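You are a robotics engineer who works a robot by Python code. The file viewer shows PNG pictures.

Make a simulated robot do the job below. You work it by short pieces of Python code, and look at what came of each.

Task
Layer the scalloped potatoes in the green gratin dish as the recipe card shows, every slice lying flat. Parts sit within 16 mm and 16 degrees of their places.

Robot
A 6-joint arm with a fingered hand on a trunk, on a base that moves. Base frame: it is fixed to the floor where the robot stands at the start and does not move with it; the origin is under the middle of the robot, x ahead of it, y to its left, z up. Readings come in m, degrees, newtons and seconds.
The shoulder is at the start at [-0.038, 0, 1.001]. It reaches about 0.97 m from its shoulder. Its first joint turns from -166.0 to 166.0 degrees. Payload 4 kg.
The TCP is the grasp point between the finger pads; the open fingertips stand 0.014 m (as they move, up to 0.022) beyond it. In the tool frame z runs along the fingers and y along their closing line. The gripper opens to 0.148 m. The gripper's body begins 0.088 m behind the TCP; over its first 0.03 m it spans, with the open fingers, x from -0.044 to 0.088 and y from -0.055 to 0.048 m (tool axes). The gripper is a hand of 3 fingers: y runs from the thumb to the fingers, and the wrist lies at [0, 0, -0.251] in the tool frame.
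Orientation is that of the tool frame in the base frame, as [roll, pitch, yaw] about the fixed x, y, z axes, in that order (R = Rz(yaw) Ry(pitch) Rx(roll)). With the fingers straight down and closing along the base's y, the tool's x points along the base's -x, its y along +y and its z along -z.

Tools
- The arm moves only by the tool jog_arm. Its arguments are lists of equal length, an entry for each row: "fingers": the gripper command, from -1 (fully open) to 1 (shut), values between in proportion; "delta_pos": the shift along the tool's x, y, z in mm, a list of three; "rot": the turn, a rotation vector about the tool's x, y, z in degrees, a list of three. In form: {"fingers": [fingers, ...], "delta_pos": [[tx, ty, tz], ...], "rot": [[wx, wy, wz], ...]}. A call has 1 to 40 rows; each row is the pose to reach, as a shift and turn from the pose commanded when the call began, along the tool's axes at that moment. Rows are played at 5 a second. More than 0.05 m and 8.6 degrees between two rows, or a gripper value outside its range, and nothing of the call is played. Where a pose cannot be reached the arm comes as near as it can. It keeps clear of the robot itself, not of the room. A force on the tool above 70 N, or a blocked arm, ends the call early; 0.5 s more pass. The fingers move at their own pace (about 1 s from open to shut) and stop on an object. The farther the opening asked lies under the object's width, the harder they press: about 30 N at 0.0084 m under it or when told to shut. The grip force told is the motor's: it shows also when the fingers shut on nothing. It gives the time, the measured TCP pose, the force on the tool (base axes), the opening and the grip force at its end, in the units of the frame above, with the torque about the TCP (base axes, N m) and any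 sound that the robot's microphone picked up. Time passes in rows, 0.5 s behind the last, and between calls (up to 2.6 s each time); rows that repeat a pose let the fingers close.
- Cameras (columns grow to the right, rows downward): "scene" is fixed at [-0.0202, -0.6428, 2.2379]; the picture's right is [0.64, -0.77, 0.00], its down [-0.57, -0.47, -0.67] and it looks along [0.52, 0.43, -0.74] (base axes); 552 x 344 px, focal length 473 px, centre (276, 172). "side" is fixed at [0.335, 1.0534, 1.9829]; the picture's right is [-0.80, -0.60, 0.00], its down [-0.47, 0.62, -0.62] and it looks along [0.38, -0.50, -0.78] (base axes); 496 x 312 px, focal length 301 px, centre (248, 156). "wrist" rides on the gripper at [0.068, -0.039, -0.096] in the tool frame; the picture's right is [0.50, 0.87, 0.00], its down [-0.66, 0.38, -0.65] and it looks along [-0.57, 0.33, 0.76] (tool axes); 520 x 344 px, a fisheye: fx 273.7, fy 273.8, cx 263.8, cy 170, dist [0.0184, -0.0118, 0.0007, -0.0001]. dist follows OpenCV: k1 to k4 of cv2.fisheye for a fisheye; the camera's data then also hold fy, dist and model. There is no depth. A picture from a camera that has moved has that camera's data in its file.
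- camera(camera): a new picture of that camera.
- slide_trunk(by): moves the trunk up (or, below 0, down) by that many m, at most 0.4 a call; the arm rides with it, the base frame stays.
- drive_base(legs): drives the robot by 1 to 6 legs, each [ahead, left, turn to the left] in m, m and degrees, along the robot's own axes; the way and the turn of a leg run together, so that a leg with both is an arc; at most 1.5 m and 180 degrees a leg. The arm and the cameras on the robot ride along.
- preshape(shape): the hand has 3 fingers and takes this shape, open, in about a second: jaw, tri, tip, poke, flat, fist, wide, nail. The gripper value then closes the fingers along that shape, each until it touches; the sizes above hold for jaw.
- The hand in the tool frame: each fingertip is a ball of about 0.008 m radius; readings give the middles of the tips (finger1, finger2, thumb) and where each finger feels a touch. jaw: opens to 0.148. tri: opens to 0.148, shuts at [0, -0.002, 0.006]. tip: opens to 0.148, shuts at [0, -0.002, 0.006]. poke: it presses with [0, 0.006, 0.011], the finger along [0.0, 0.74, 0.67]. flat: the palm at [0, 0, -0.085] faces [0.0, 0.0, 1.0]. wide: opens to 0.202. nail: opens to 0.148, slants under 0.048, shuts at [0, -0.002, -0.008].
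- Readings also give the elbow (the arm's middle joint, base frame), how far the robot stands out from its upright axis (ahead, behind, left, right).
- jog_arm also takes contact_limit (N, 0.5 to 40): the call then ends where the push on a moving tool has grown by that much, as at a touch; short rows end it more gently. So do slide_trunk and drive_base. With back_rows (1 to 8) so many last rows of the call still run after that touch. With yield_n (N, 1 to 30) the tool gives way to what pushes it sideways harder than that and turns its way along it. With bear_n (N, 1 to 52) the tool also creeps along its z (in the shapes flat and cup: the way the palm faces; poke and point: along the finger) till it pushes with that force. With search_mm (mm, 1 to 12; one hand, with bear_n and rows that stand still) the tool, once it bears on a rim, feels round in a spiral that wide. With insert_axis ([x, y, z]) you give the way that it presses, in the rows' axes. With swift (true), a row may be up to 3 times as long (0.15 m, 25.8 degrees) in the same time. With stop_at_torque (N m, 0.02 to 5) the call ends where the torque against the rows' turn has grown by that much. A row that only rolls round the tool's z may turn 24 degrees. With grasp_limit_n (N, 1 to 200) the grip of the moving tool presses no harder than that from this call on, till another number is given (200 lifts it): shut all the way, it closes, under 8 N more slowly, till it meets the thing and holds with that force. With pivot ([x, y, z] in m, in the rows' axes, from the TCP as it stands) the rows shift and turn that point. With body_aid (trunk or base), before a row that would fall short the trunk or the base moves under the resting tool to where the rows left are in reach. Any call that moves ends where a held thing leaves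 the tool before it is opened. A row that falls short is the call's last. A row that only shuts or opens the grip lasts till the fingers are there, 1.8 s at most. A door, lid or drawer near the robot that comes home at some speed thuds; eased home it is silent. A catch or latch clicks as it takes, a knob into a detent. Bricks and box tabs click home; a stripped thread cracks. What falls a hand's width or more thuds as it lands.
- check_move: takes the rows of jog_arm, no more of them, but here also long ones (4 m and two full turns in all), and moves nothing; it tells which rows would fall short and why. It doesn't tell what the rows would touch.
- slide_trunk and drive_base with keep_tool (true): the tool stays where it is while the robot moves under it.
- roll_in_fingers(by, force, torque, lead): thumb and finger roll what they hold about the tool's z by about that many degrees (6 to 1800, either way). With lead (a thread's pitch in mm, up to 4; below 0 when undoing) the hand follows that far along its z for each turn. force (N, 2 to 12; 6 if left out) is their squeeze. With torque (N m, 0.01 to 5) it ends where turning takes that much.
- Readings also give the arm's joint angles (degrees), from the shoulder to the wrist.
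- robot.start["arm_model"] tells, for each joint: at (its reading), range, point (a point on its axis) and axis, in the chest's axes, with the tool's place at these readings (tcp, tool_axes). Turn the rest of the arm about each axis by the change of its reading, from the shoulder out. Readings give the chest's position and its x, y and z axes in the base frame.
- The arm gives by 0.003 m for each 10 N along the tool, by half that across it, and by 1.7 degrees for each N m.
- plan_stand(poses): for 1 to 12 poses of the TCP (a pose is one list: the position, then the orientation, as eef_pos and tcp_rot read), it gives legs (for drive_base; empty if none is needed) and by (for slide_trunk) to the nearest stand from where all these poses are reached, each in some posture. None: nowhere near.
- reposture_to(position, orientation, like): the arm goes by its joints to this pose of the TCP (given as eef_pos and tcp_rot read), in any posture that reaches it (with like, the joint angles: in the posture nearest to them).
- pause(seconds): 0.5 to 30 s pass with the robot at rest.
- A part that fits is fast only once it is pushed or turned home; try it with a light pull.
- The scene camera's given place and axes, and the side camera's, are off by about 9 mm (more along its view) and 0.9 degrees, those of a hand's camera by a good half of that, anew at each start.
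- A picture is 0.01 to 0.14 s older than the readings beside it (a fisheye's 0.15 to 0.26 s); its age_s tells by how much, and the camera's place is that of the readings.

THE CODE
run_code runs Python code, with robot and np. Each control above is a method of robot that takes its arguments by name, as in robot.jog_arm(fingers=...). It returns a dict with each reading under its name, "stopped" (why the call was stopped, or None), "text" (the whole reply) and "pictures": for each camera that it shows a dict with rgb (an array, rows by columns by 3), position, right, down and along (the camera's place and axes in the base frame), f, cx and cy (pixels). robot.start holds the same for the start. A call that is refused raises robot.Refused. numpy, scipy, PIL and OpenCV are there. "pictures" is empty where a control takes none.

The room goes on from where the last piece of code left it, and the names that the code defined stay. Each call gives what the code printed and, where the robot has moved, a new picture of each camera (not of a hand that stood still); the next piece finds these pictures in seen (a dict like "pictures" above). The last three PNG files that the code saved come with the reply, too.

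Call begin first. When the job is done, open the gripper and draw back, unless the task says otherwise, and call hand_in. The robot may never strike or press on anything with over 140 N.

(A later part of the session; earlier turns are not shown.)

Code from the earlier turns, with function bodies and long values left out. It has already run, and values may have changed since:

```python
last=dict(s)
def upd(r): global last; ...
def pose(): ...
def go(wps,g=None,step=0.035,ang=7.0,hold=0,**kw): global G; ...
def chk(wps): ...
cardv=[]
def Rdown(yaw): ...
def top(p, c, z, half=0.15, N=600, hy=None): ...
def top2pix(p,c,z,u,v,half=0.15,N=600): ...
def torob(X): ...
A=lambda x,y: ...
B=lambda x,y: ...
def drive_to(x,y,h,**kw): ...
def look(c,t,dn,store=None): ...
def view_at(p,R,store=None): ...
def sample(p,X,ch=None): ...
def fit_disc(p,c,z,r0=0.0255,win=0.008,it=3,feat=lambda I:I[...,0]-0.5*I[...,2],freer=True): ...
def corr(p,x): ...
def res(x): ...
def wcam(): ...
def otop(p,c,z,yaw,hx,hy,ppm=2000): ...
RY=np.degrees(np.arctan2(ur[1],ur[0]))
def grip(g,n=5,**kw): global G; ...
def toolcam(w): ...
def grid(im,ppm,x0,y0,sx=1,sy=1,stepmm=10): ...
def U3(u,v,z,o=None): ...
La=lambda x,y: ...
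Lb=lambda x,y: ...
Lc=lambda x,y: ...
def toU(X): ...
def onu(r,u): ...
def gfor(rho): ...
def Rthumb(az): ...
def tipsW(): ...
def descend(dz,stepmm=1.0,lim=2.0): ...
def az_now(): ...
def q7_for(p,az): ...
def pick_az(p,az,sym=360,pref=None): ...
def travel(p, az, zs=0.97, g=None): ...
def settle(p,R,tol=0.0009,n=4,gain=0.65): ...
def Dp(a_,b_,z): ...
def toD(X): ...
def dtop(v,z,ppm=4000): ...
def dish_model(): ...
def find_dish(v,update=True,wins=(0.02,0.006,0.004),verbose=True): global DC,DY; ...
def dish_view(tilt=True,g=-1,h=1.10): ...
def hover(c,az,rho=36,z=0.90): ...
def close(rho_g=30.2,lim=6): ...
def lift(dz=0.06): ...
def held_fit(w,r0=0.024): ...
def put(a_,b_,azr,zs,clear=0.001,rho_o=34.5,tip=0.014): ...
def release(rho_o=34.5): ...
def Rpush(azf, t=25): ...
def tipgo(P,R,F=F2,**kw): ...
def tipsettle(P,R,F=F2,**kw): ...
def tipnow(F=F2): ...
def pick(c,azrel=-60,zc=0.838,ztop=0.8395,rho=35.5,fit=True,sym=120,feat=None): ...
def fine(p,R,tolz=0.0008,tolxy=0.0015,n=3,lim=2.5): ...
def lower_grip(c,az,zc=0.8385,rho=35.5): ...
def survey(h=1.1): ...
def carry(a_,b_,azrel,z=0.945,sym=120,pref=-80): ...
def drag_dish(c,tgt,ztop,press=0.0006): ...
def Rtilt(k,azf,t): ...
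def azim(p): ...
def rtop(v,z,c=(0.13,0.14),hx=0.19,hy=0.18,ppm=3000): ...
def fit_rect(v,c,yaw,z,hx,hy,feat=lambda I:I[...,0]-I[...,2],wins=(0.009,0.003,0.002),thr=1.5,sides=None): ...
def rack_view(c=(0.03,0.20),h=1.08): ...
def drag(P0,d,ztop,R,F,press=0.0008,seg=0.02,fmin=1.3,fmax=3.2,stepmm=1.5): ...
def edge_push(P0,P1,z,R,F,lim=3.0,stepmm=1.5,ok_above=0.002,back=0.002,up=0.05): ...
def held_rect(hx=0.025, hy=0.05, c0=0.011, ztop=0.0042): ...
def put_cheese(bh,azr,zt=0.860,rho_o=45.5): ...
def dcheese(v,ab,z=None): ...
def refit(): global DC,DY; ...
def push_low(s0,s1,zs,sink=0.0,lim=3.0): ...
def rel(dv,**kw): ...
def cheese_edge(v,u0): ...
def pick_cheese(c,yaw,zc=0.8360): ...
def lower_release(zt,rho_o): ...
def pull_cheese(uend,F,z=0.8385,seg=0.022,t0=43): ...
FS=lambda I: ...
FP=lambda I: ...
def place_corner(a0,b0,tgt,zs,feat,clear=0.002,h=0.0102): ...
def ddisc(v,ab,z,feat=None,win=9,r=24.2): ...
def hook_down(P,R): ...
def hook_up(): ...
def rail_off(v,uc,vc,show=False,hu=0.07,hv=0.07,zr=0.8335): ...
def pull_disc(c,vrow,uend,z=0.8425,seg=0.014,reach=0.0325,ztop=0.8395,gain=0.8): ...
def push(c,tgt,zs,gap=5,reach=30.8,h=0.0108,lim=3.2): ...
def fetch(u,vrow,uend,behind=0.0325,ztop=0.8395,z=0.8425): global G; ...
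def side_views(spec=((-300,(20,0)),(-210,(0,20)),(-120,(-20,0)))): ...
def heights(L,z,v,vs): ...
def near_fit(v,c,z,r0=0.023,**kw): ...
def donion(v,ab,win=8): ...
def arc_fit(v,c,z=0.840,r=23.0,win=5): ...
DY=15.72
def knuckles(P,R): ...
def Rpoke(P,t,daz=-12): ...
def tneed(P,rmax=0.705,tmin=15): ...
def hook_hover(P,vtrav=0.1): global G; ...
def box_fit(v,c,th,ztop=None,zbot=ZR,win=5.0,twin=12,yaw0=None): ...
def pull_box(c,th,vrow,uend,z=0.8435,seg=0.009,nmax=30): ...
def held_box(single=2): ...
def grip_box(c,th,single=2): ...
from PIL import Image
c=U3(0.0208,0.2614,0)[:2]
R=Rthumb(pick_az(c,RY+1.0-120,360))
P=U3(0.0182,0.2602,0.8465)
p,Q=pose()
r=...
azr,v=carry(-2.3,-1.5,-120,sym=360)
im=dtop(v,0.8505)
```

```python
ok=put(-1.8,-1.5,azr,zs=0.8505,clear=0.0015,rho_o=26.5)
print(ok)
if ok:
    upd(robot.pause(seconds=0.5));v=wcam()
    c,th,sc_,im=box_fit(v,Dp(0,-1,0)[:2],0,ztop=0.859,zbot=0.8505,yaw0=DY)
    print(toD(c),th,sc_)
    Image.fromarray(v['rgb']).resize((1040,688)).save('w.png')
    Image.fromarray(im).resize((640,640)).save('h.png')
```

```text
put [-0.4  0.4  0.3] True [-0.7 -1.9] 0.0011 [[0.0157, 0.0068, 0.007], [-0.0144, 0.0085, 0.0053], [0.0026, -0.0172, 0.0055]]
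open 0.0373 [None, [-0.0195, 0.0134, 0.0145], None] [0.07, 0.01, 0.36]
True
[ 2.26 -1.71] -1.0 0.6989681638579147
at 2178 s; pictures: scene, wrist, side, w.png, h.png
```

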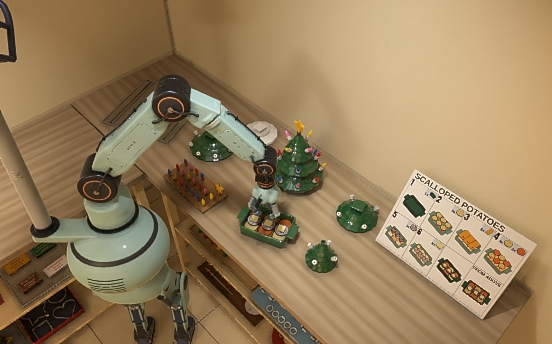

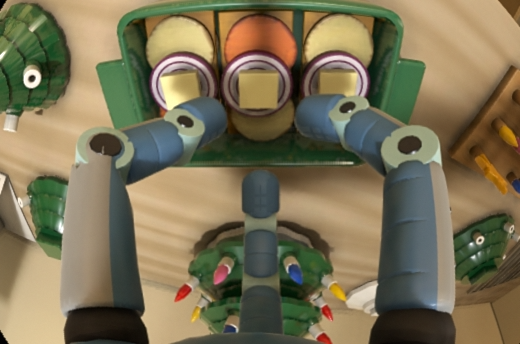

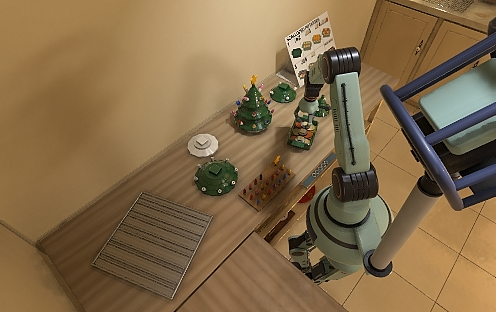

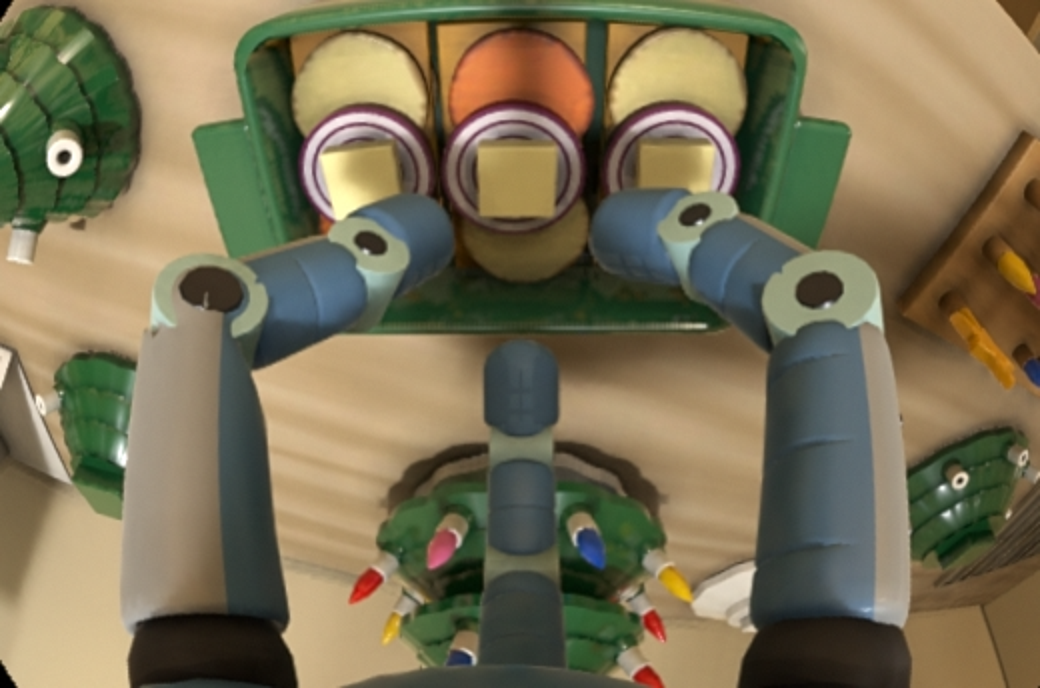

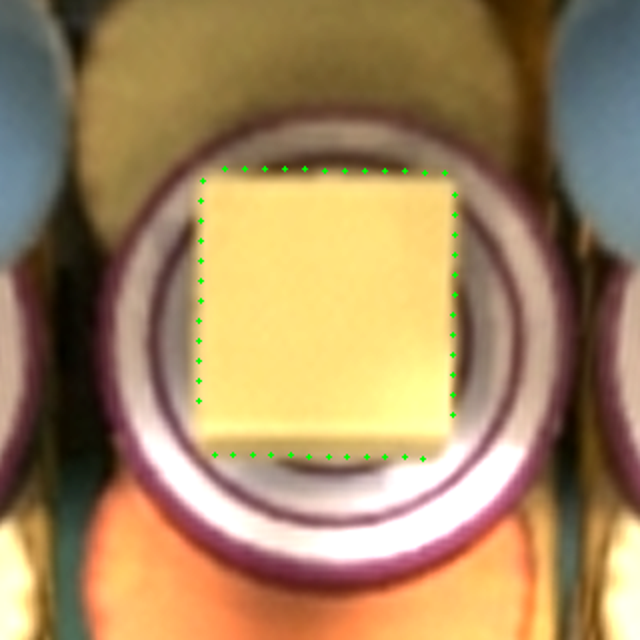

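```python
v=survey();vS=v
for b_ in (52.4,0,-52.4):
    c,th,sc_,im=box_fit(v,Dp(0,b_,0)[:2],0,ztop=0.859,zbot=0.8505,yaw0=DY)
    print('butter',b_,np.round(toD(c),1),th,round(sc_,2))
Image.fromarray(v['rgb']).resize((1560,1032),Image.LANCZOS).save('w.png')
im=dtop(v,0.8505,ppm=6000)
(im if hasattr(im,'save') else Image.fromarray(im)).save('d.png')
im=dtop(v,0.8438,ppm=6000)
(im if hasattr(im,'save') else Image.fromarray(im)).save('e.png')
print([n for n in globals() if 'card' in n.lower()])
```

```text
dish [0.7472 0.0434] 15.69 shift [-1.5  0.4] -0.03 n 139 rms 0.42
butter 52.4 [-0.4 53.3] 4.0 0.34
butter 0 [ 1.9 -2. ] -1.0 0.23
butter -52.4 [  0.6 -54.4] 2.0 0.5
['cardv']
at 2180 s; pictures: scene, wrist, side, w.png, d.png, e.png
```

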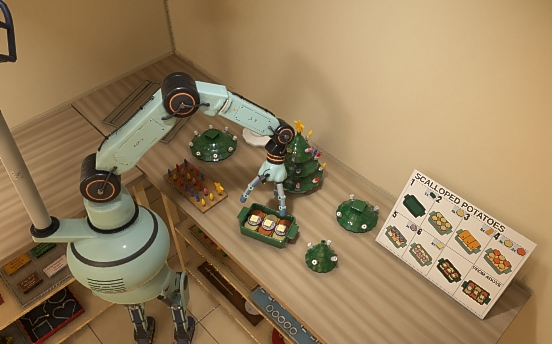

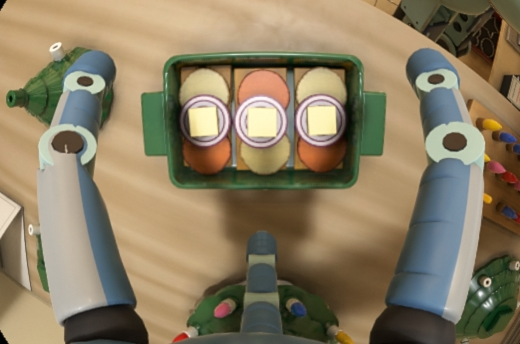

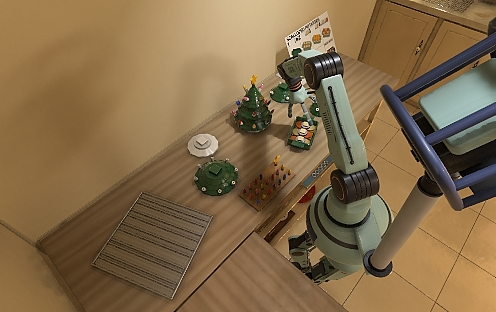

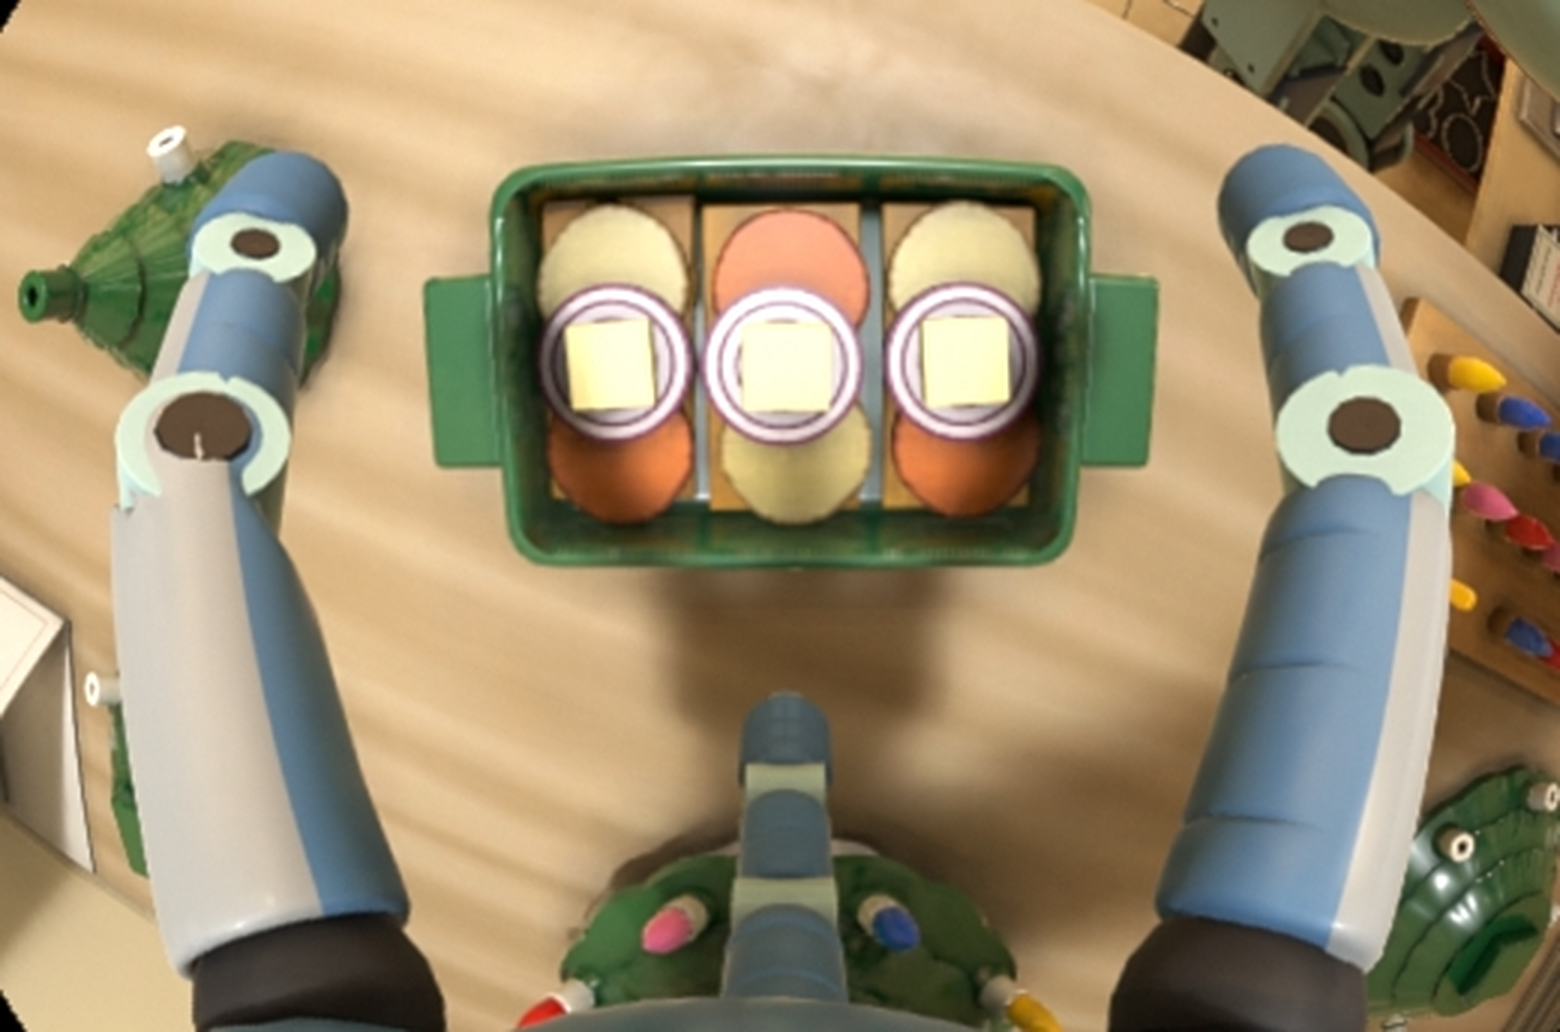

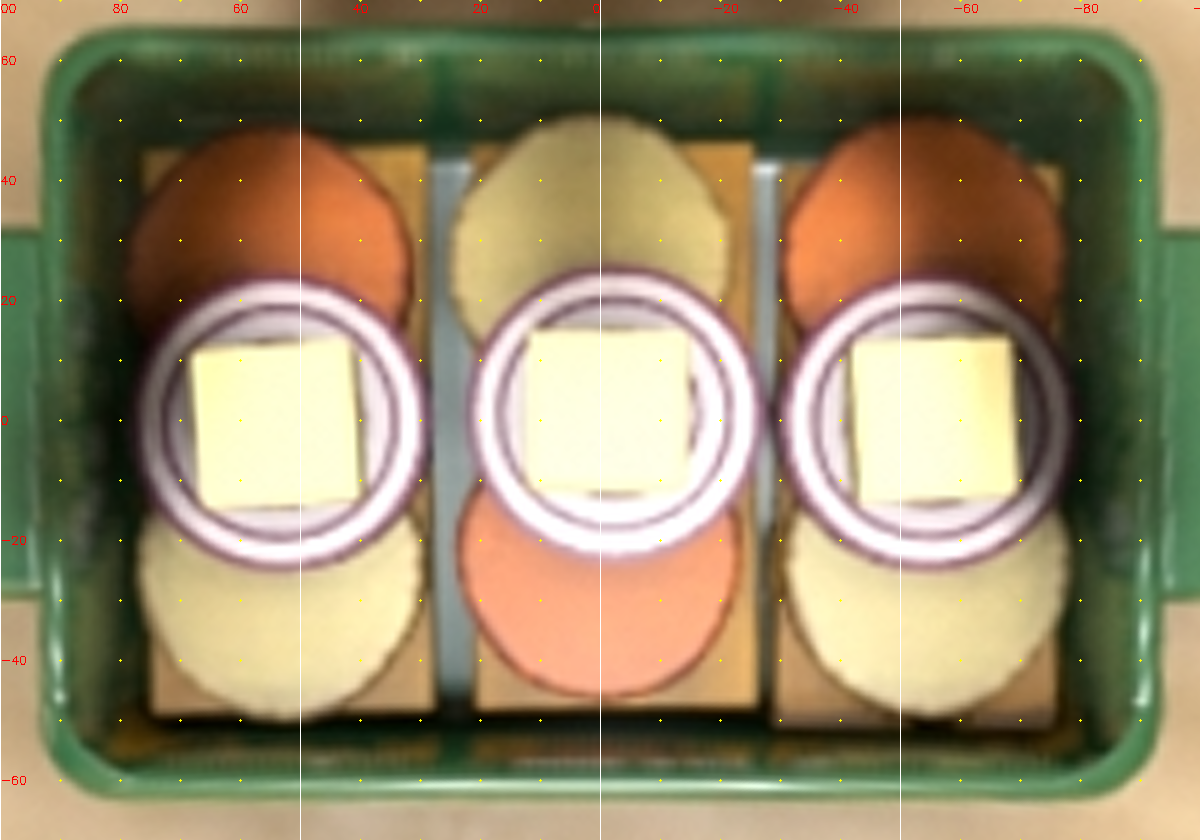

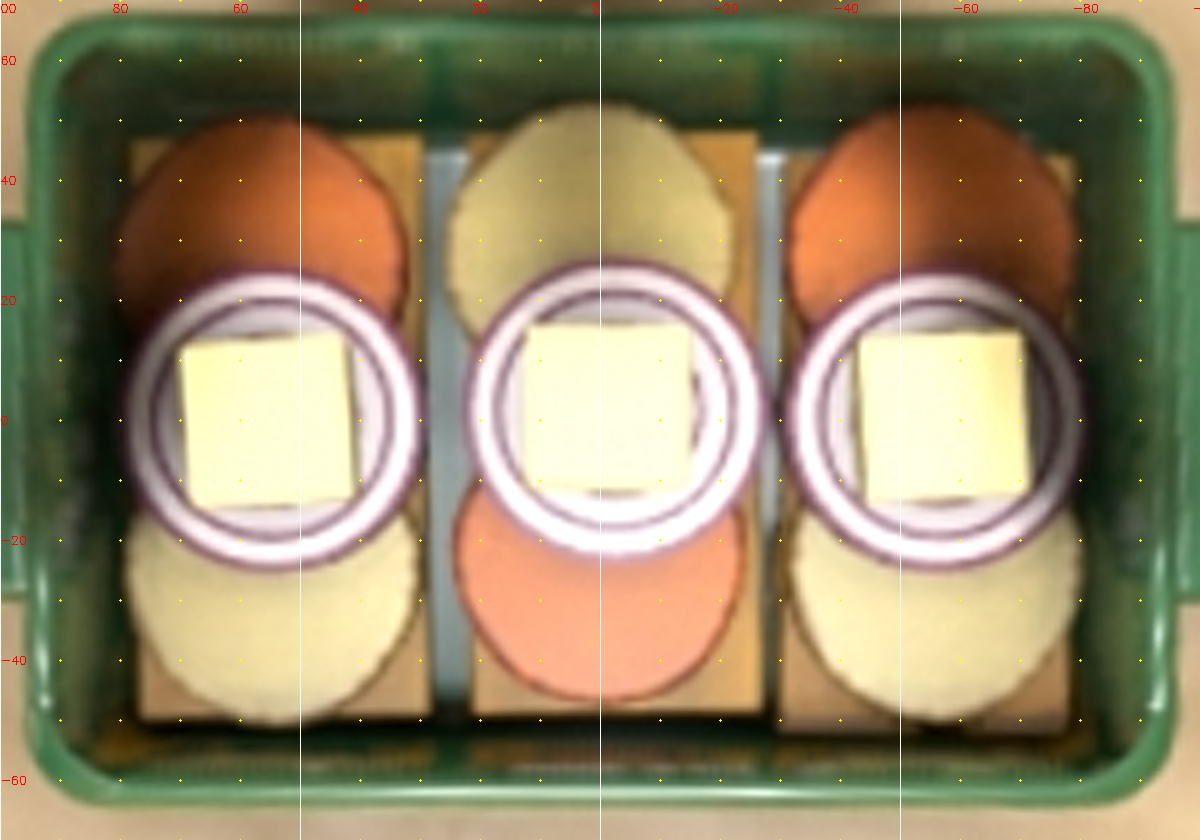

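```python
print(type(cardv), list(cardv.keys()) if isinstance(cardv,dict) else len(cardv))
cv_=cardv if isinstance(cardv,dict) and 'rgb' in cardv else (list(cardv.values())[0] if isinstance(cardv,dict) else cardv[0])
Image.fromarray(cv_['rgb']).resize((1560,1032),Image.LANCZOS).save('card.png')
vs=side_views()
for w in vs:
    f=find_dish(w,update=False)
    for b_ in (52.4,0,-52.4):
        c,th,sc_,im=box_fit(w,Dp(0,b_,0)[:2],0,ztop=0.859,zbot=0.8505,yaw0=DY)
        print('  butter',b_,np.round(toD(c),1),th,round(sc_,2))
Image.fromarray(np.vstack([w['rgb'][:220,60:460] for w in vs])).resize((1000,1650),Image.LANCZOS).save('s.png')
```

```text
<class 'list'> 2
dish [0.7463 0.0424] 15.77 shift [-2.7 -0.3] 0.05 n 81 rms 0.6
  butter 52.4 [-4.7 53. ] 4.0 0.58
  butter 0 [-1.7 -1.4] 0.0 0.65
  butter -52.4 [ -2.7 -54.8] 2.0 0.54
dish [0.7485 0.0418] 15.82 shift [-0.8 -1.5] 0.1 n 102 rms 0.46
  butter 52.4 [-1.4 52. ] 4.0 0.7
  butter 0 [-0.1 -2. ] -1.0 0.56
  butter -52.4 [  0.3 -55.4] 2.0 0.45
dish [0.7505 0.0425] 15.98 shift [ 1.4 -1.4] 0.26 n 104 rms 0.57
  butter 52.4 [-0.4 51.4] 5.0 0.68
  butter 0 [ 2.3 -3. ] -1.0 0.61
  butter -52.4 [  0.9 -55.7] 3.0 0.71
at 2193 s; pictures: scene, wrist, side, card.png, s.png
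```

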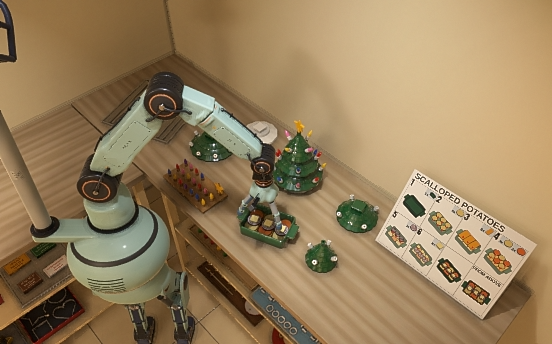

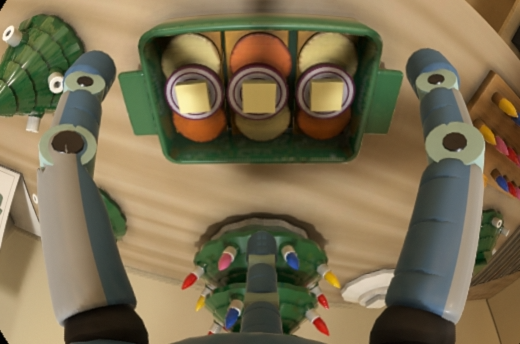

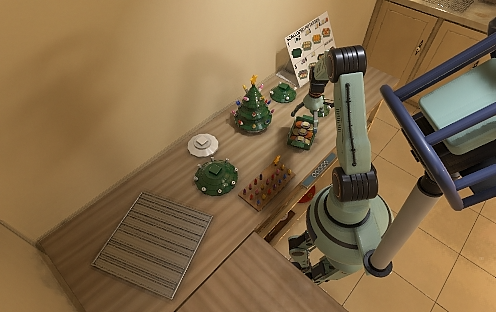

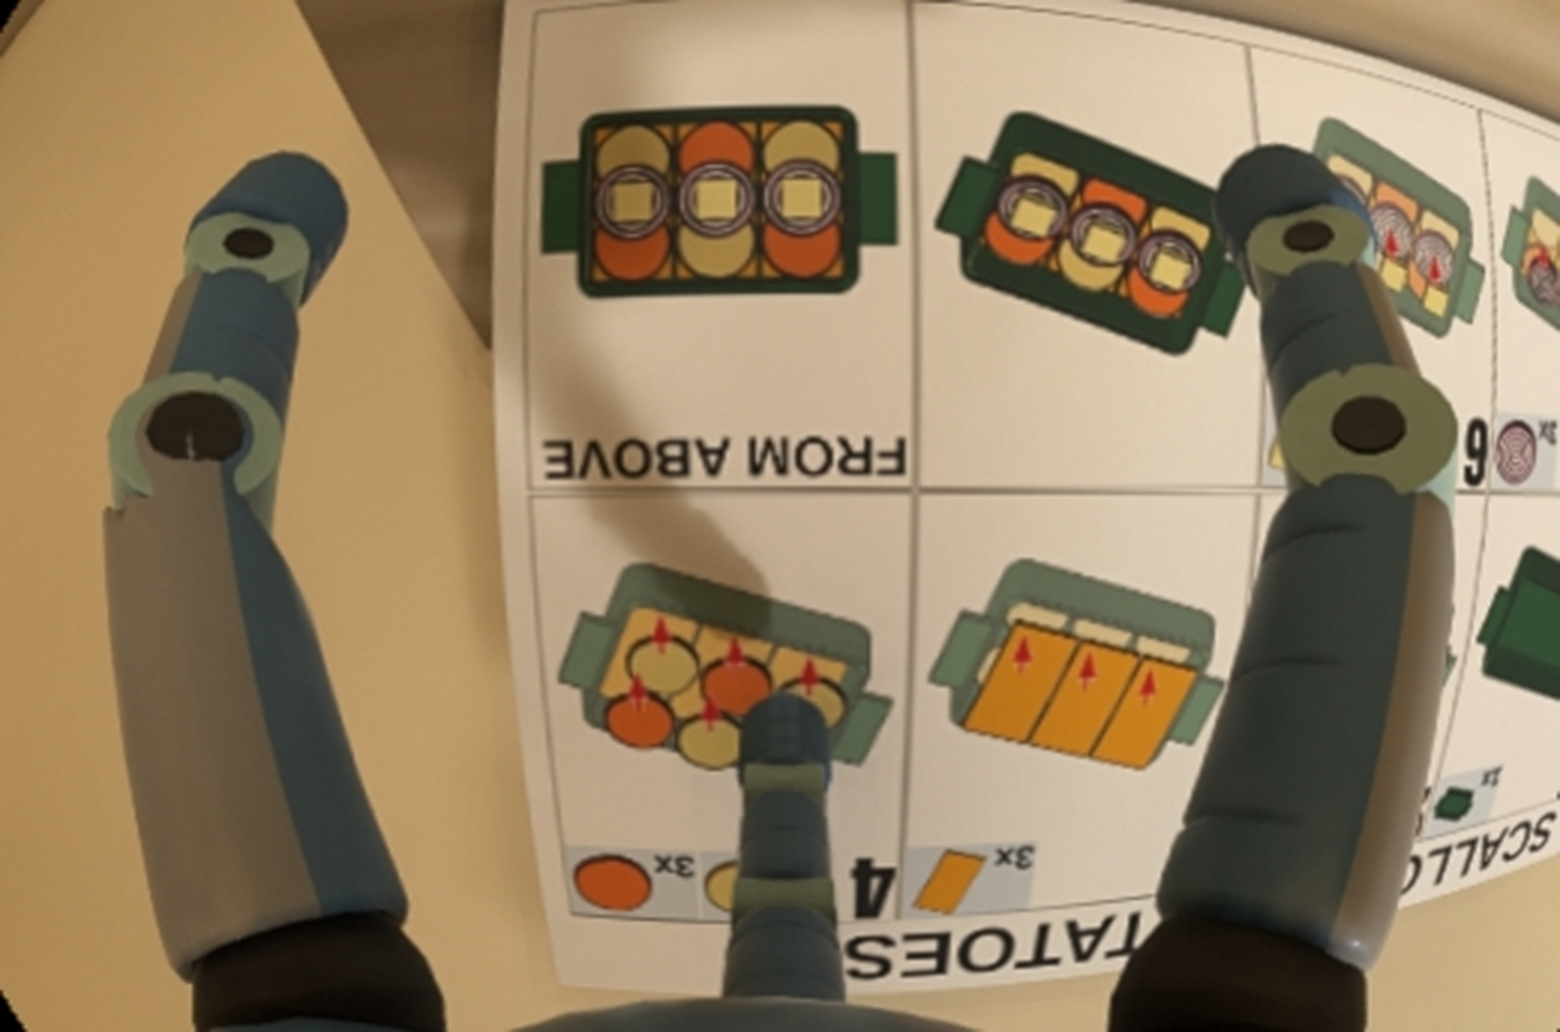

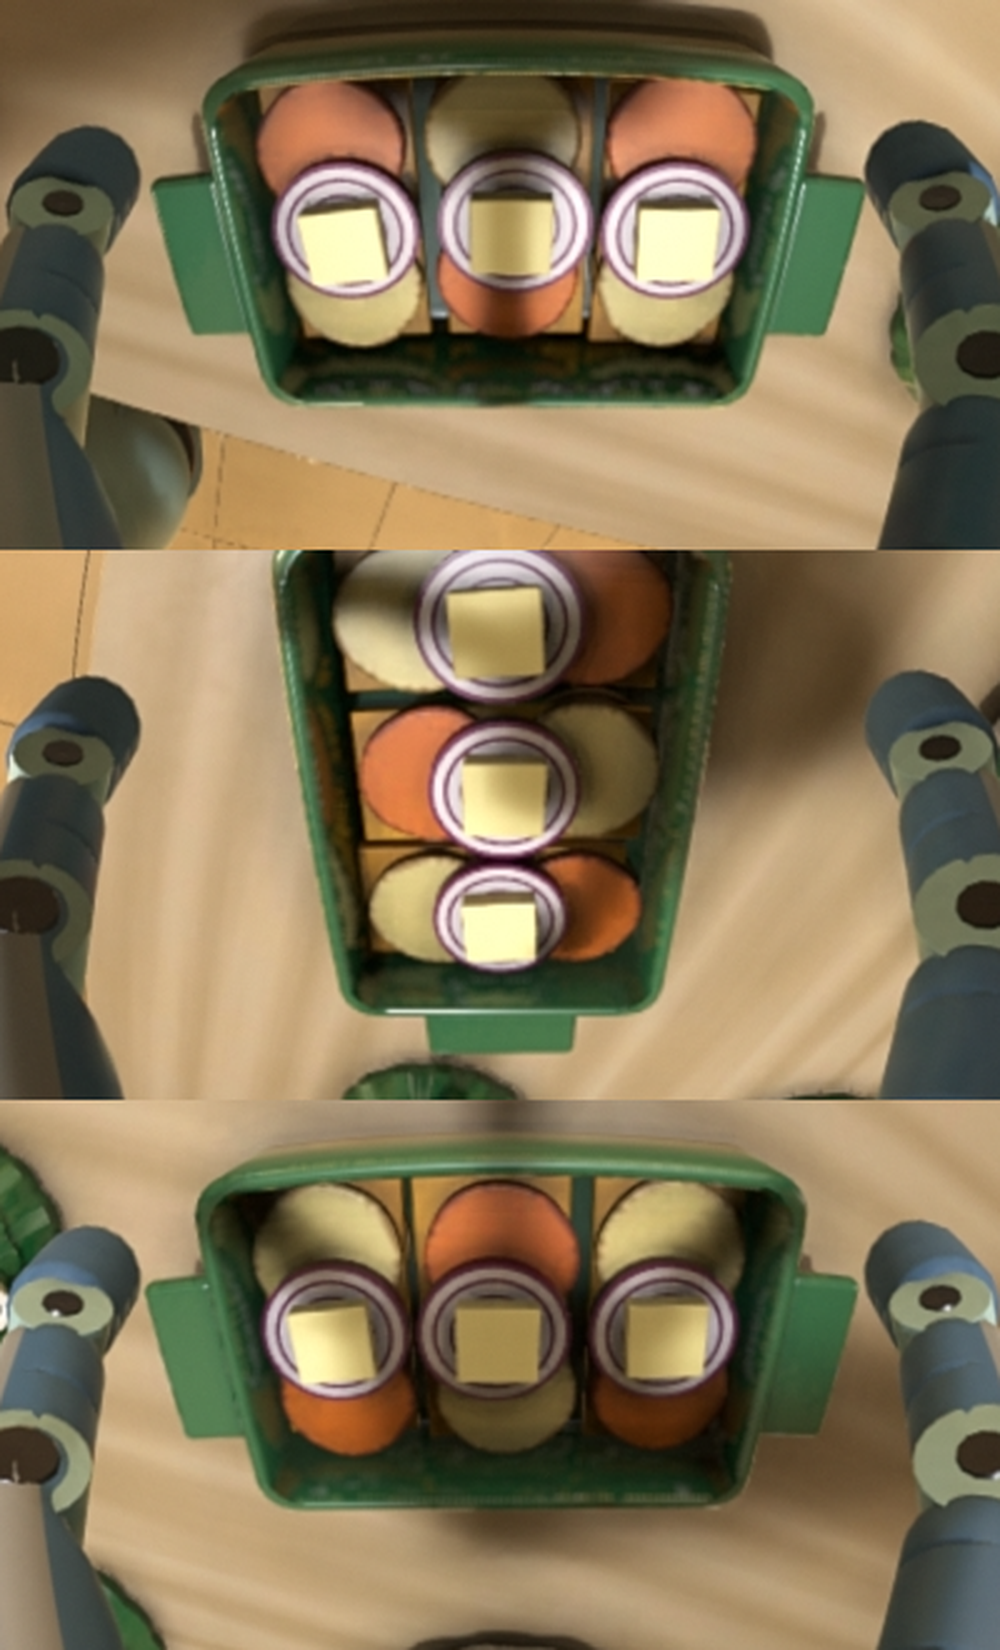

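```python
p,Q=pose()
tg=np.array([0.70,0.16,1.17])
print(chk([(np.r_[p[:2],1.10],Q),(tg,Q)]))
r=go([(np.r_[p[:2],1.10],Q),(tg,Q)],g=-1,step=0.03,hold=2)
print(r['stopped'],r['eef_pos'],r['width'],r.get('touch'))
upd(robot.pause(seconds=3))
a=robot.camera(camera='scene')['pictures']['scene']['rgb'];b=robot.camera(camera='side')['pictures']['side']['rgb']
a0=robot.start['pictures']['scene']['rgb'];b0=robot.start['pictures']['side']['rgb']
Image.fromarray(np.vstack([a0[50:330,90:540],a[50:330,90:540]])).resize((1125,1400),Image.LANCZOS).save('a.png')
Image.fromarray(np.vstack([b0[0:310,70:400],b[0:310,70:400]])).resize((825,1550),Image.LANCZOS).save('b.png')
w=wcam();Image.fromarray(w['rgb']).resize((1040,688),Image.LANCZOS).save('w.png')
```

```text
every row is in reach
fingertips at the last pose, as now bent (base frame): [[0.64, 0.217, 1.164], [0.777, 0.182, 1.164], [0.678, 0.08, 1.164]]
None [0.6961, 0.1622, 1.1716] 0.1481 None
at 2199 s; pictures: scene, wrist, side, a.png, b.png, w.png
```

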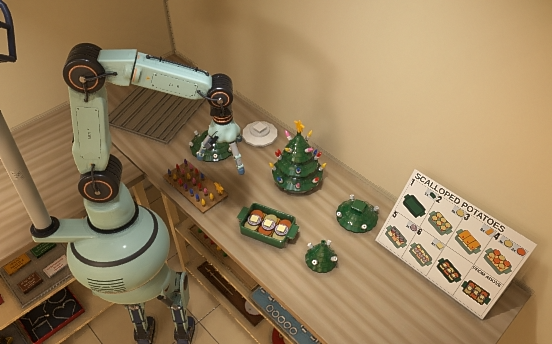

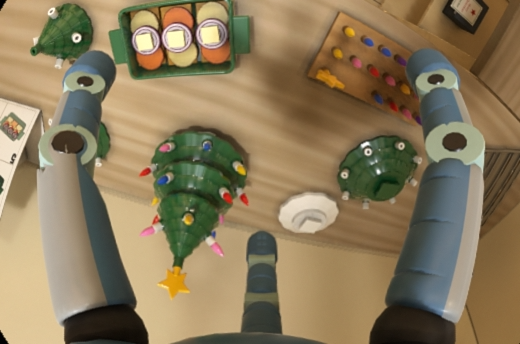

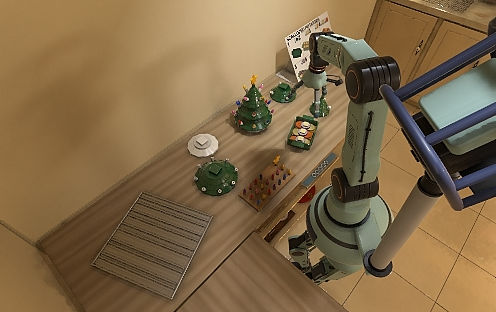

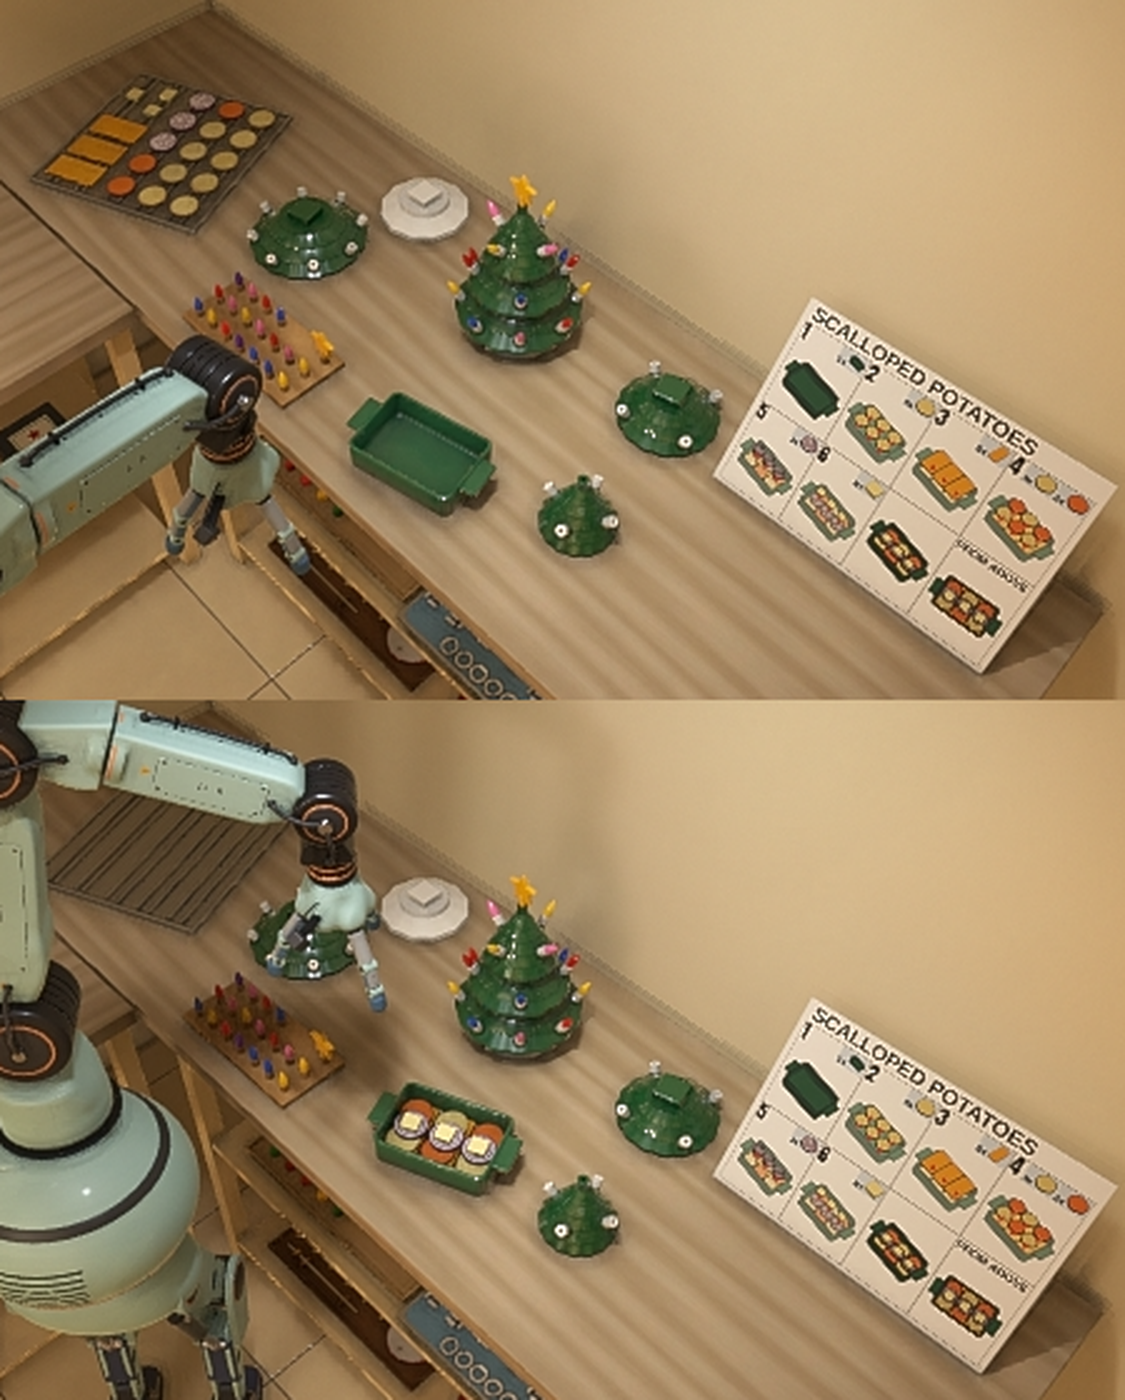

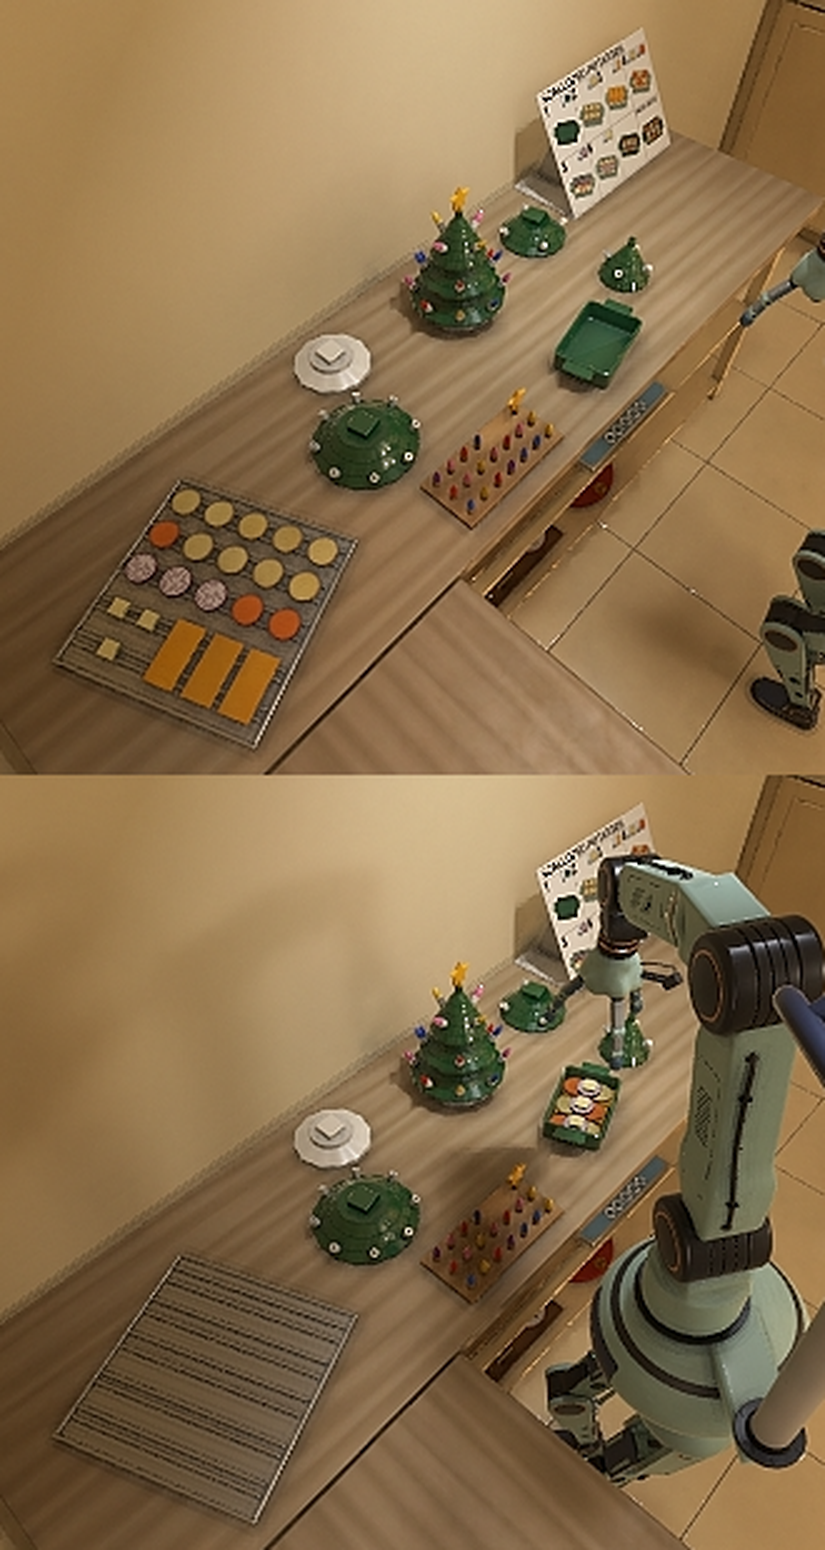

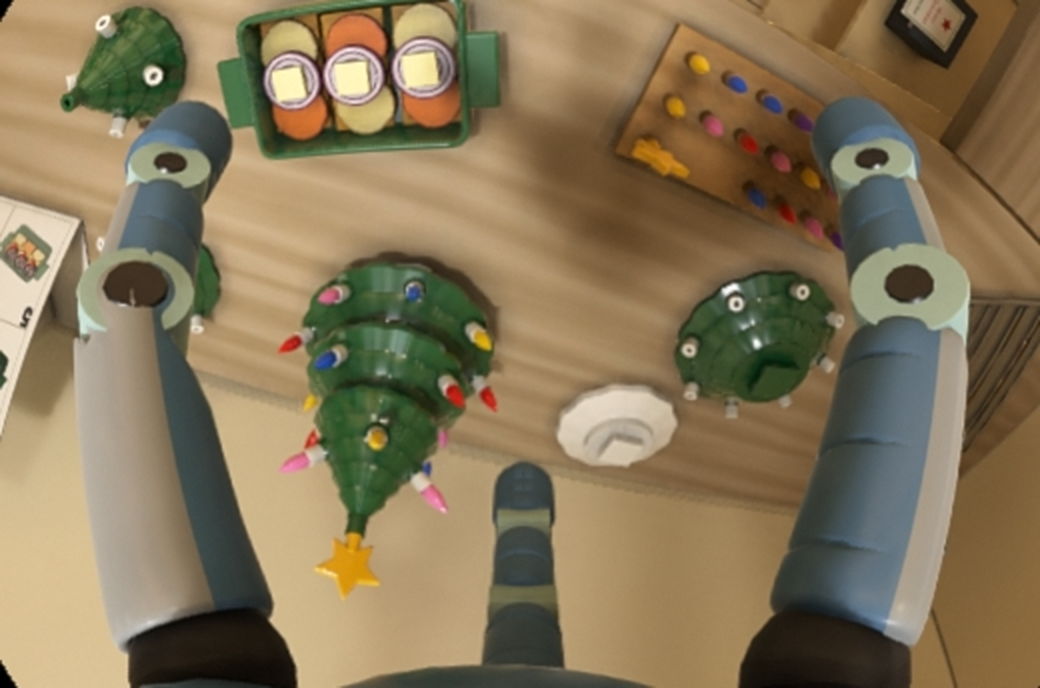

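Request:
hand_in()

```text
Handed in.
```

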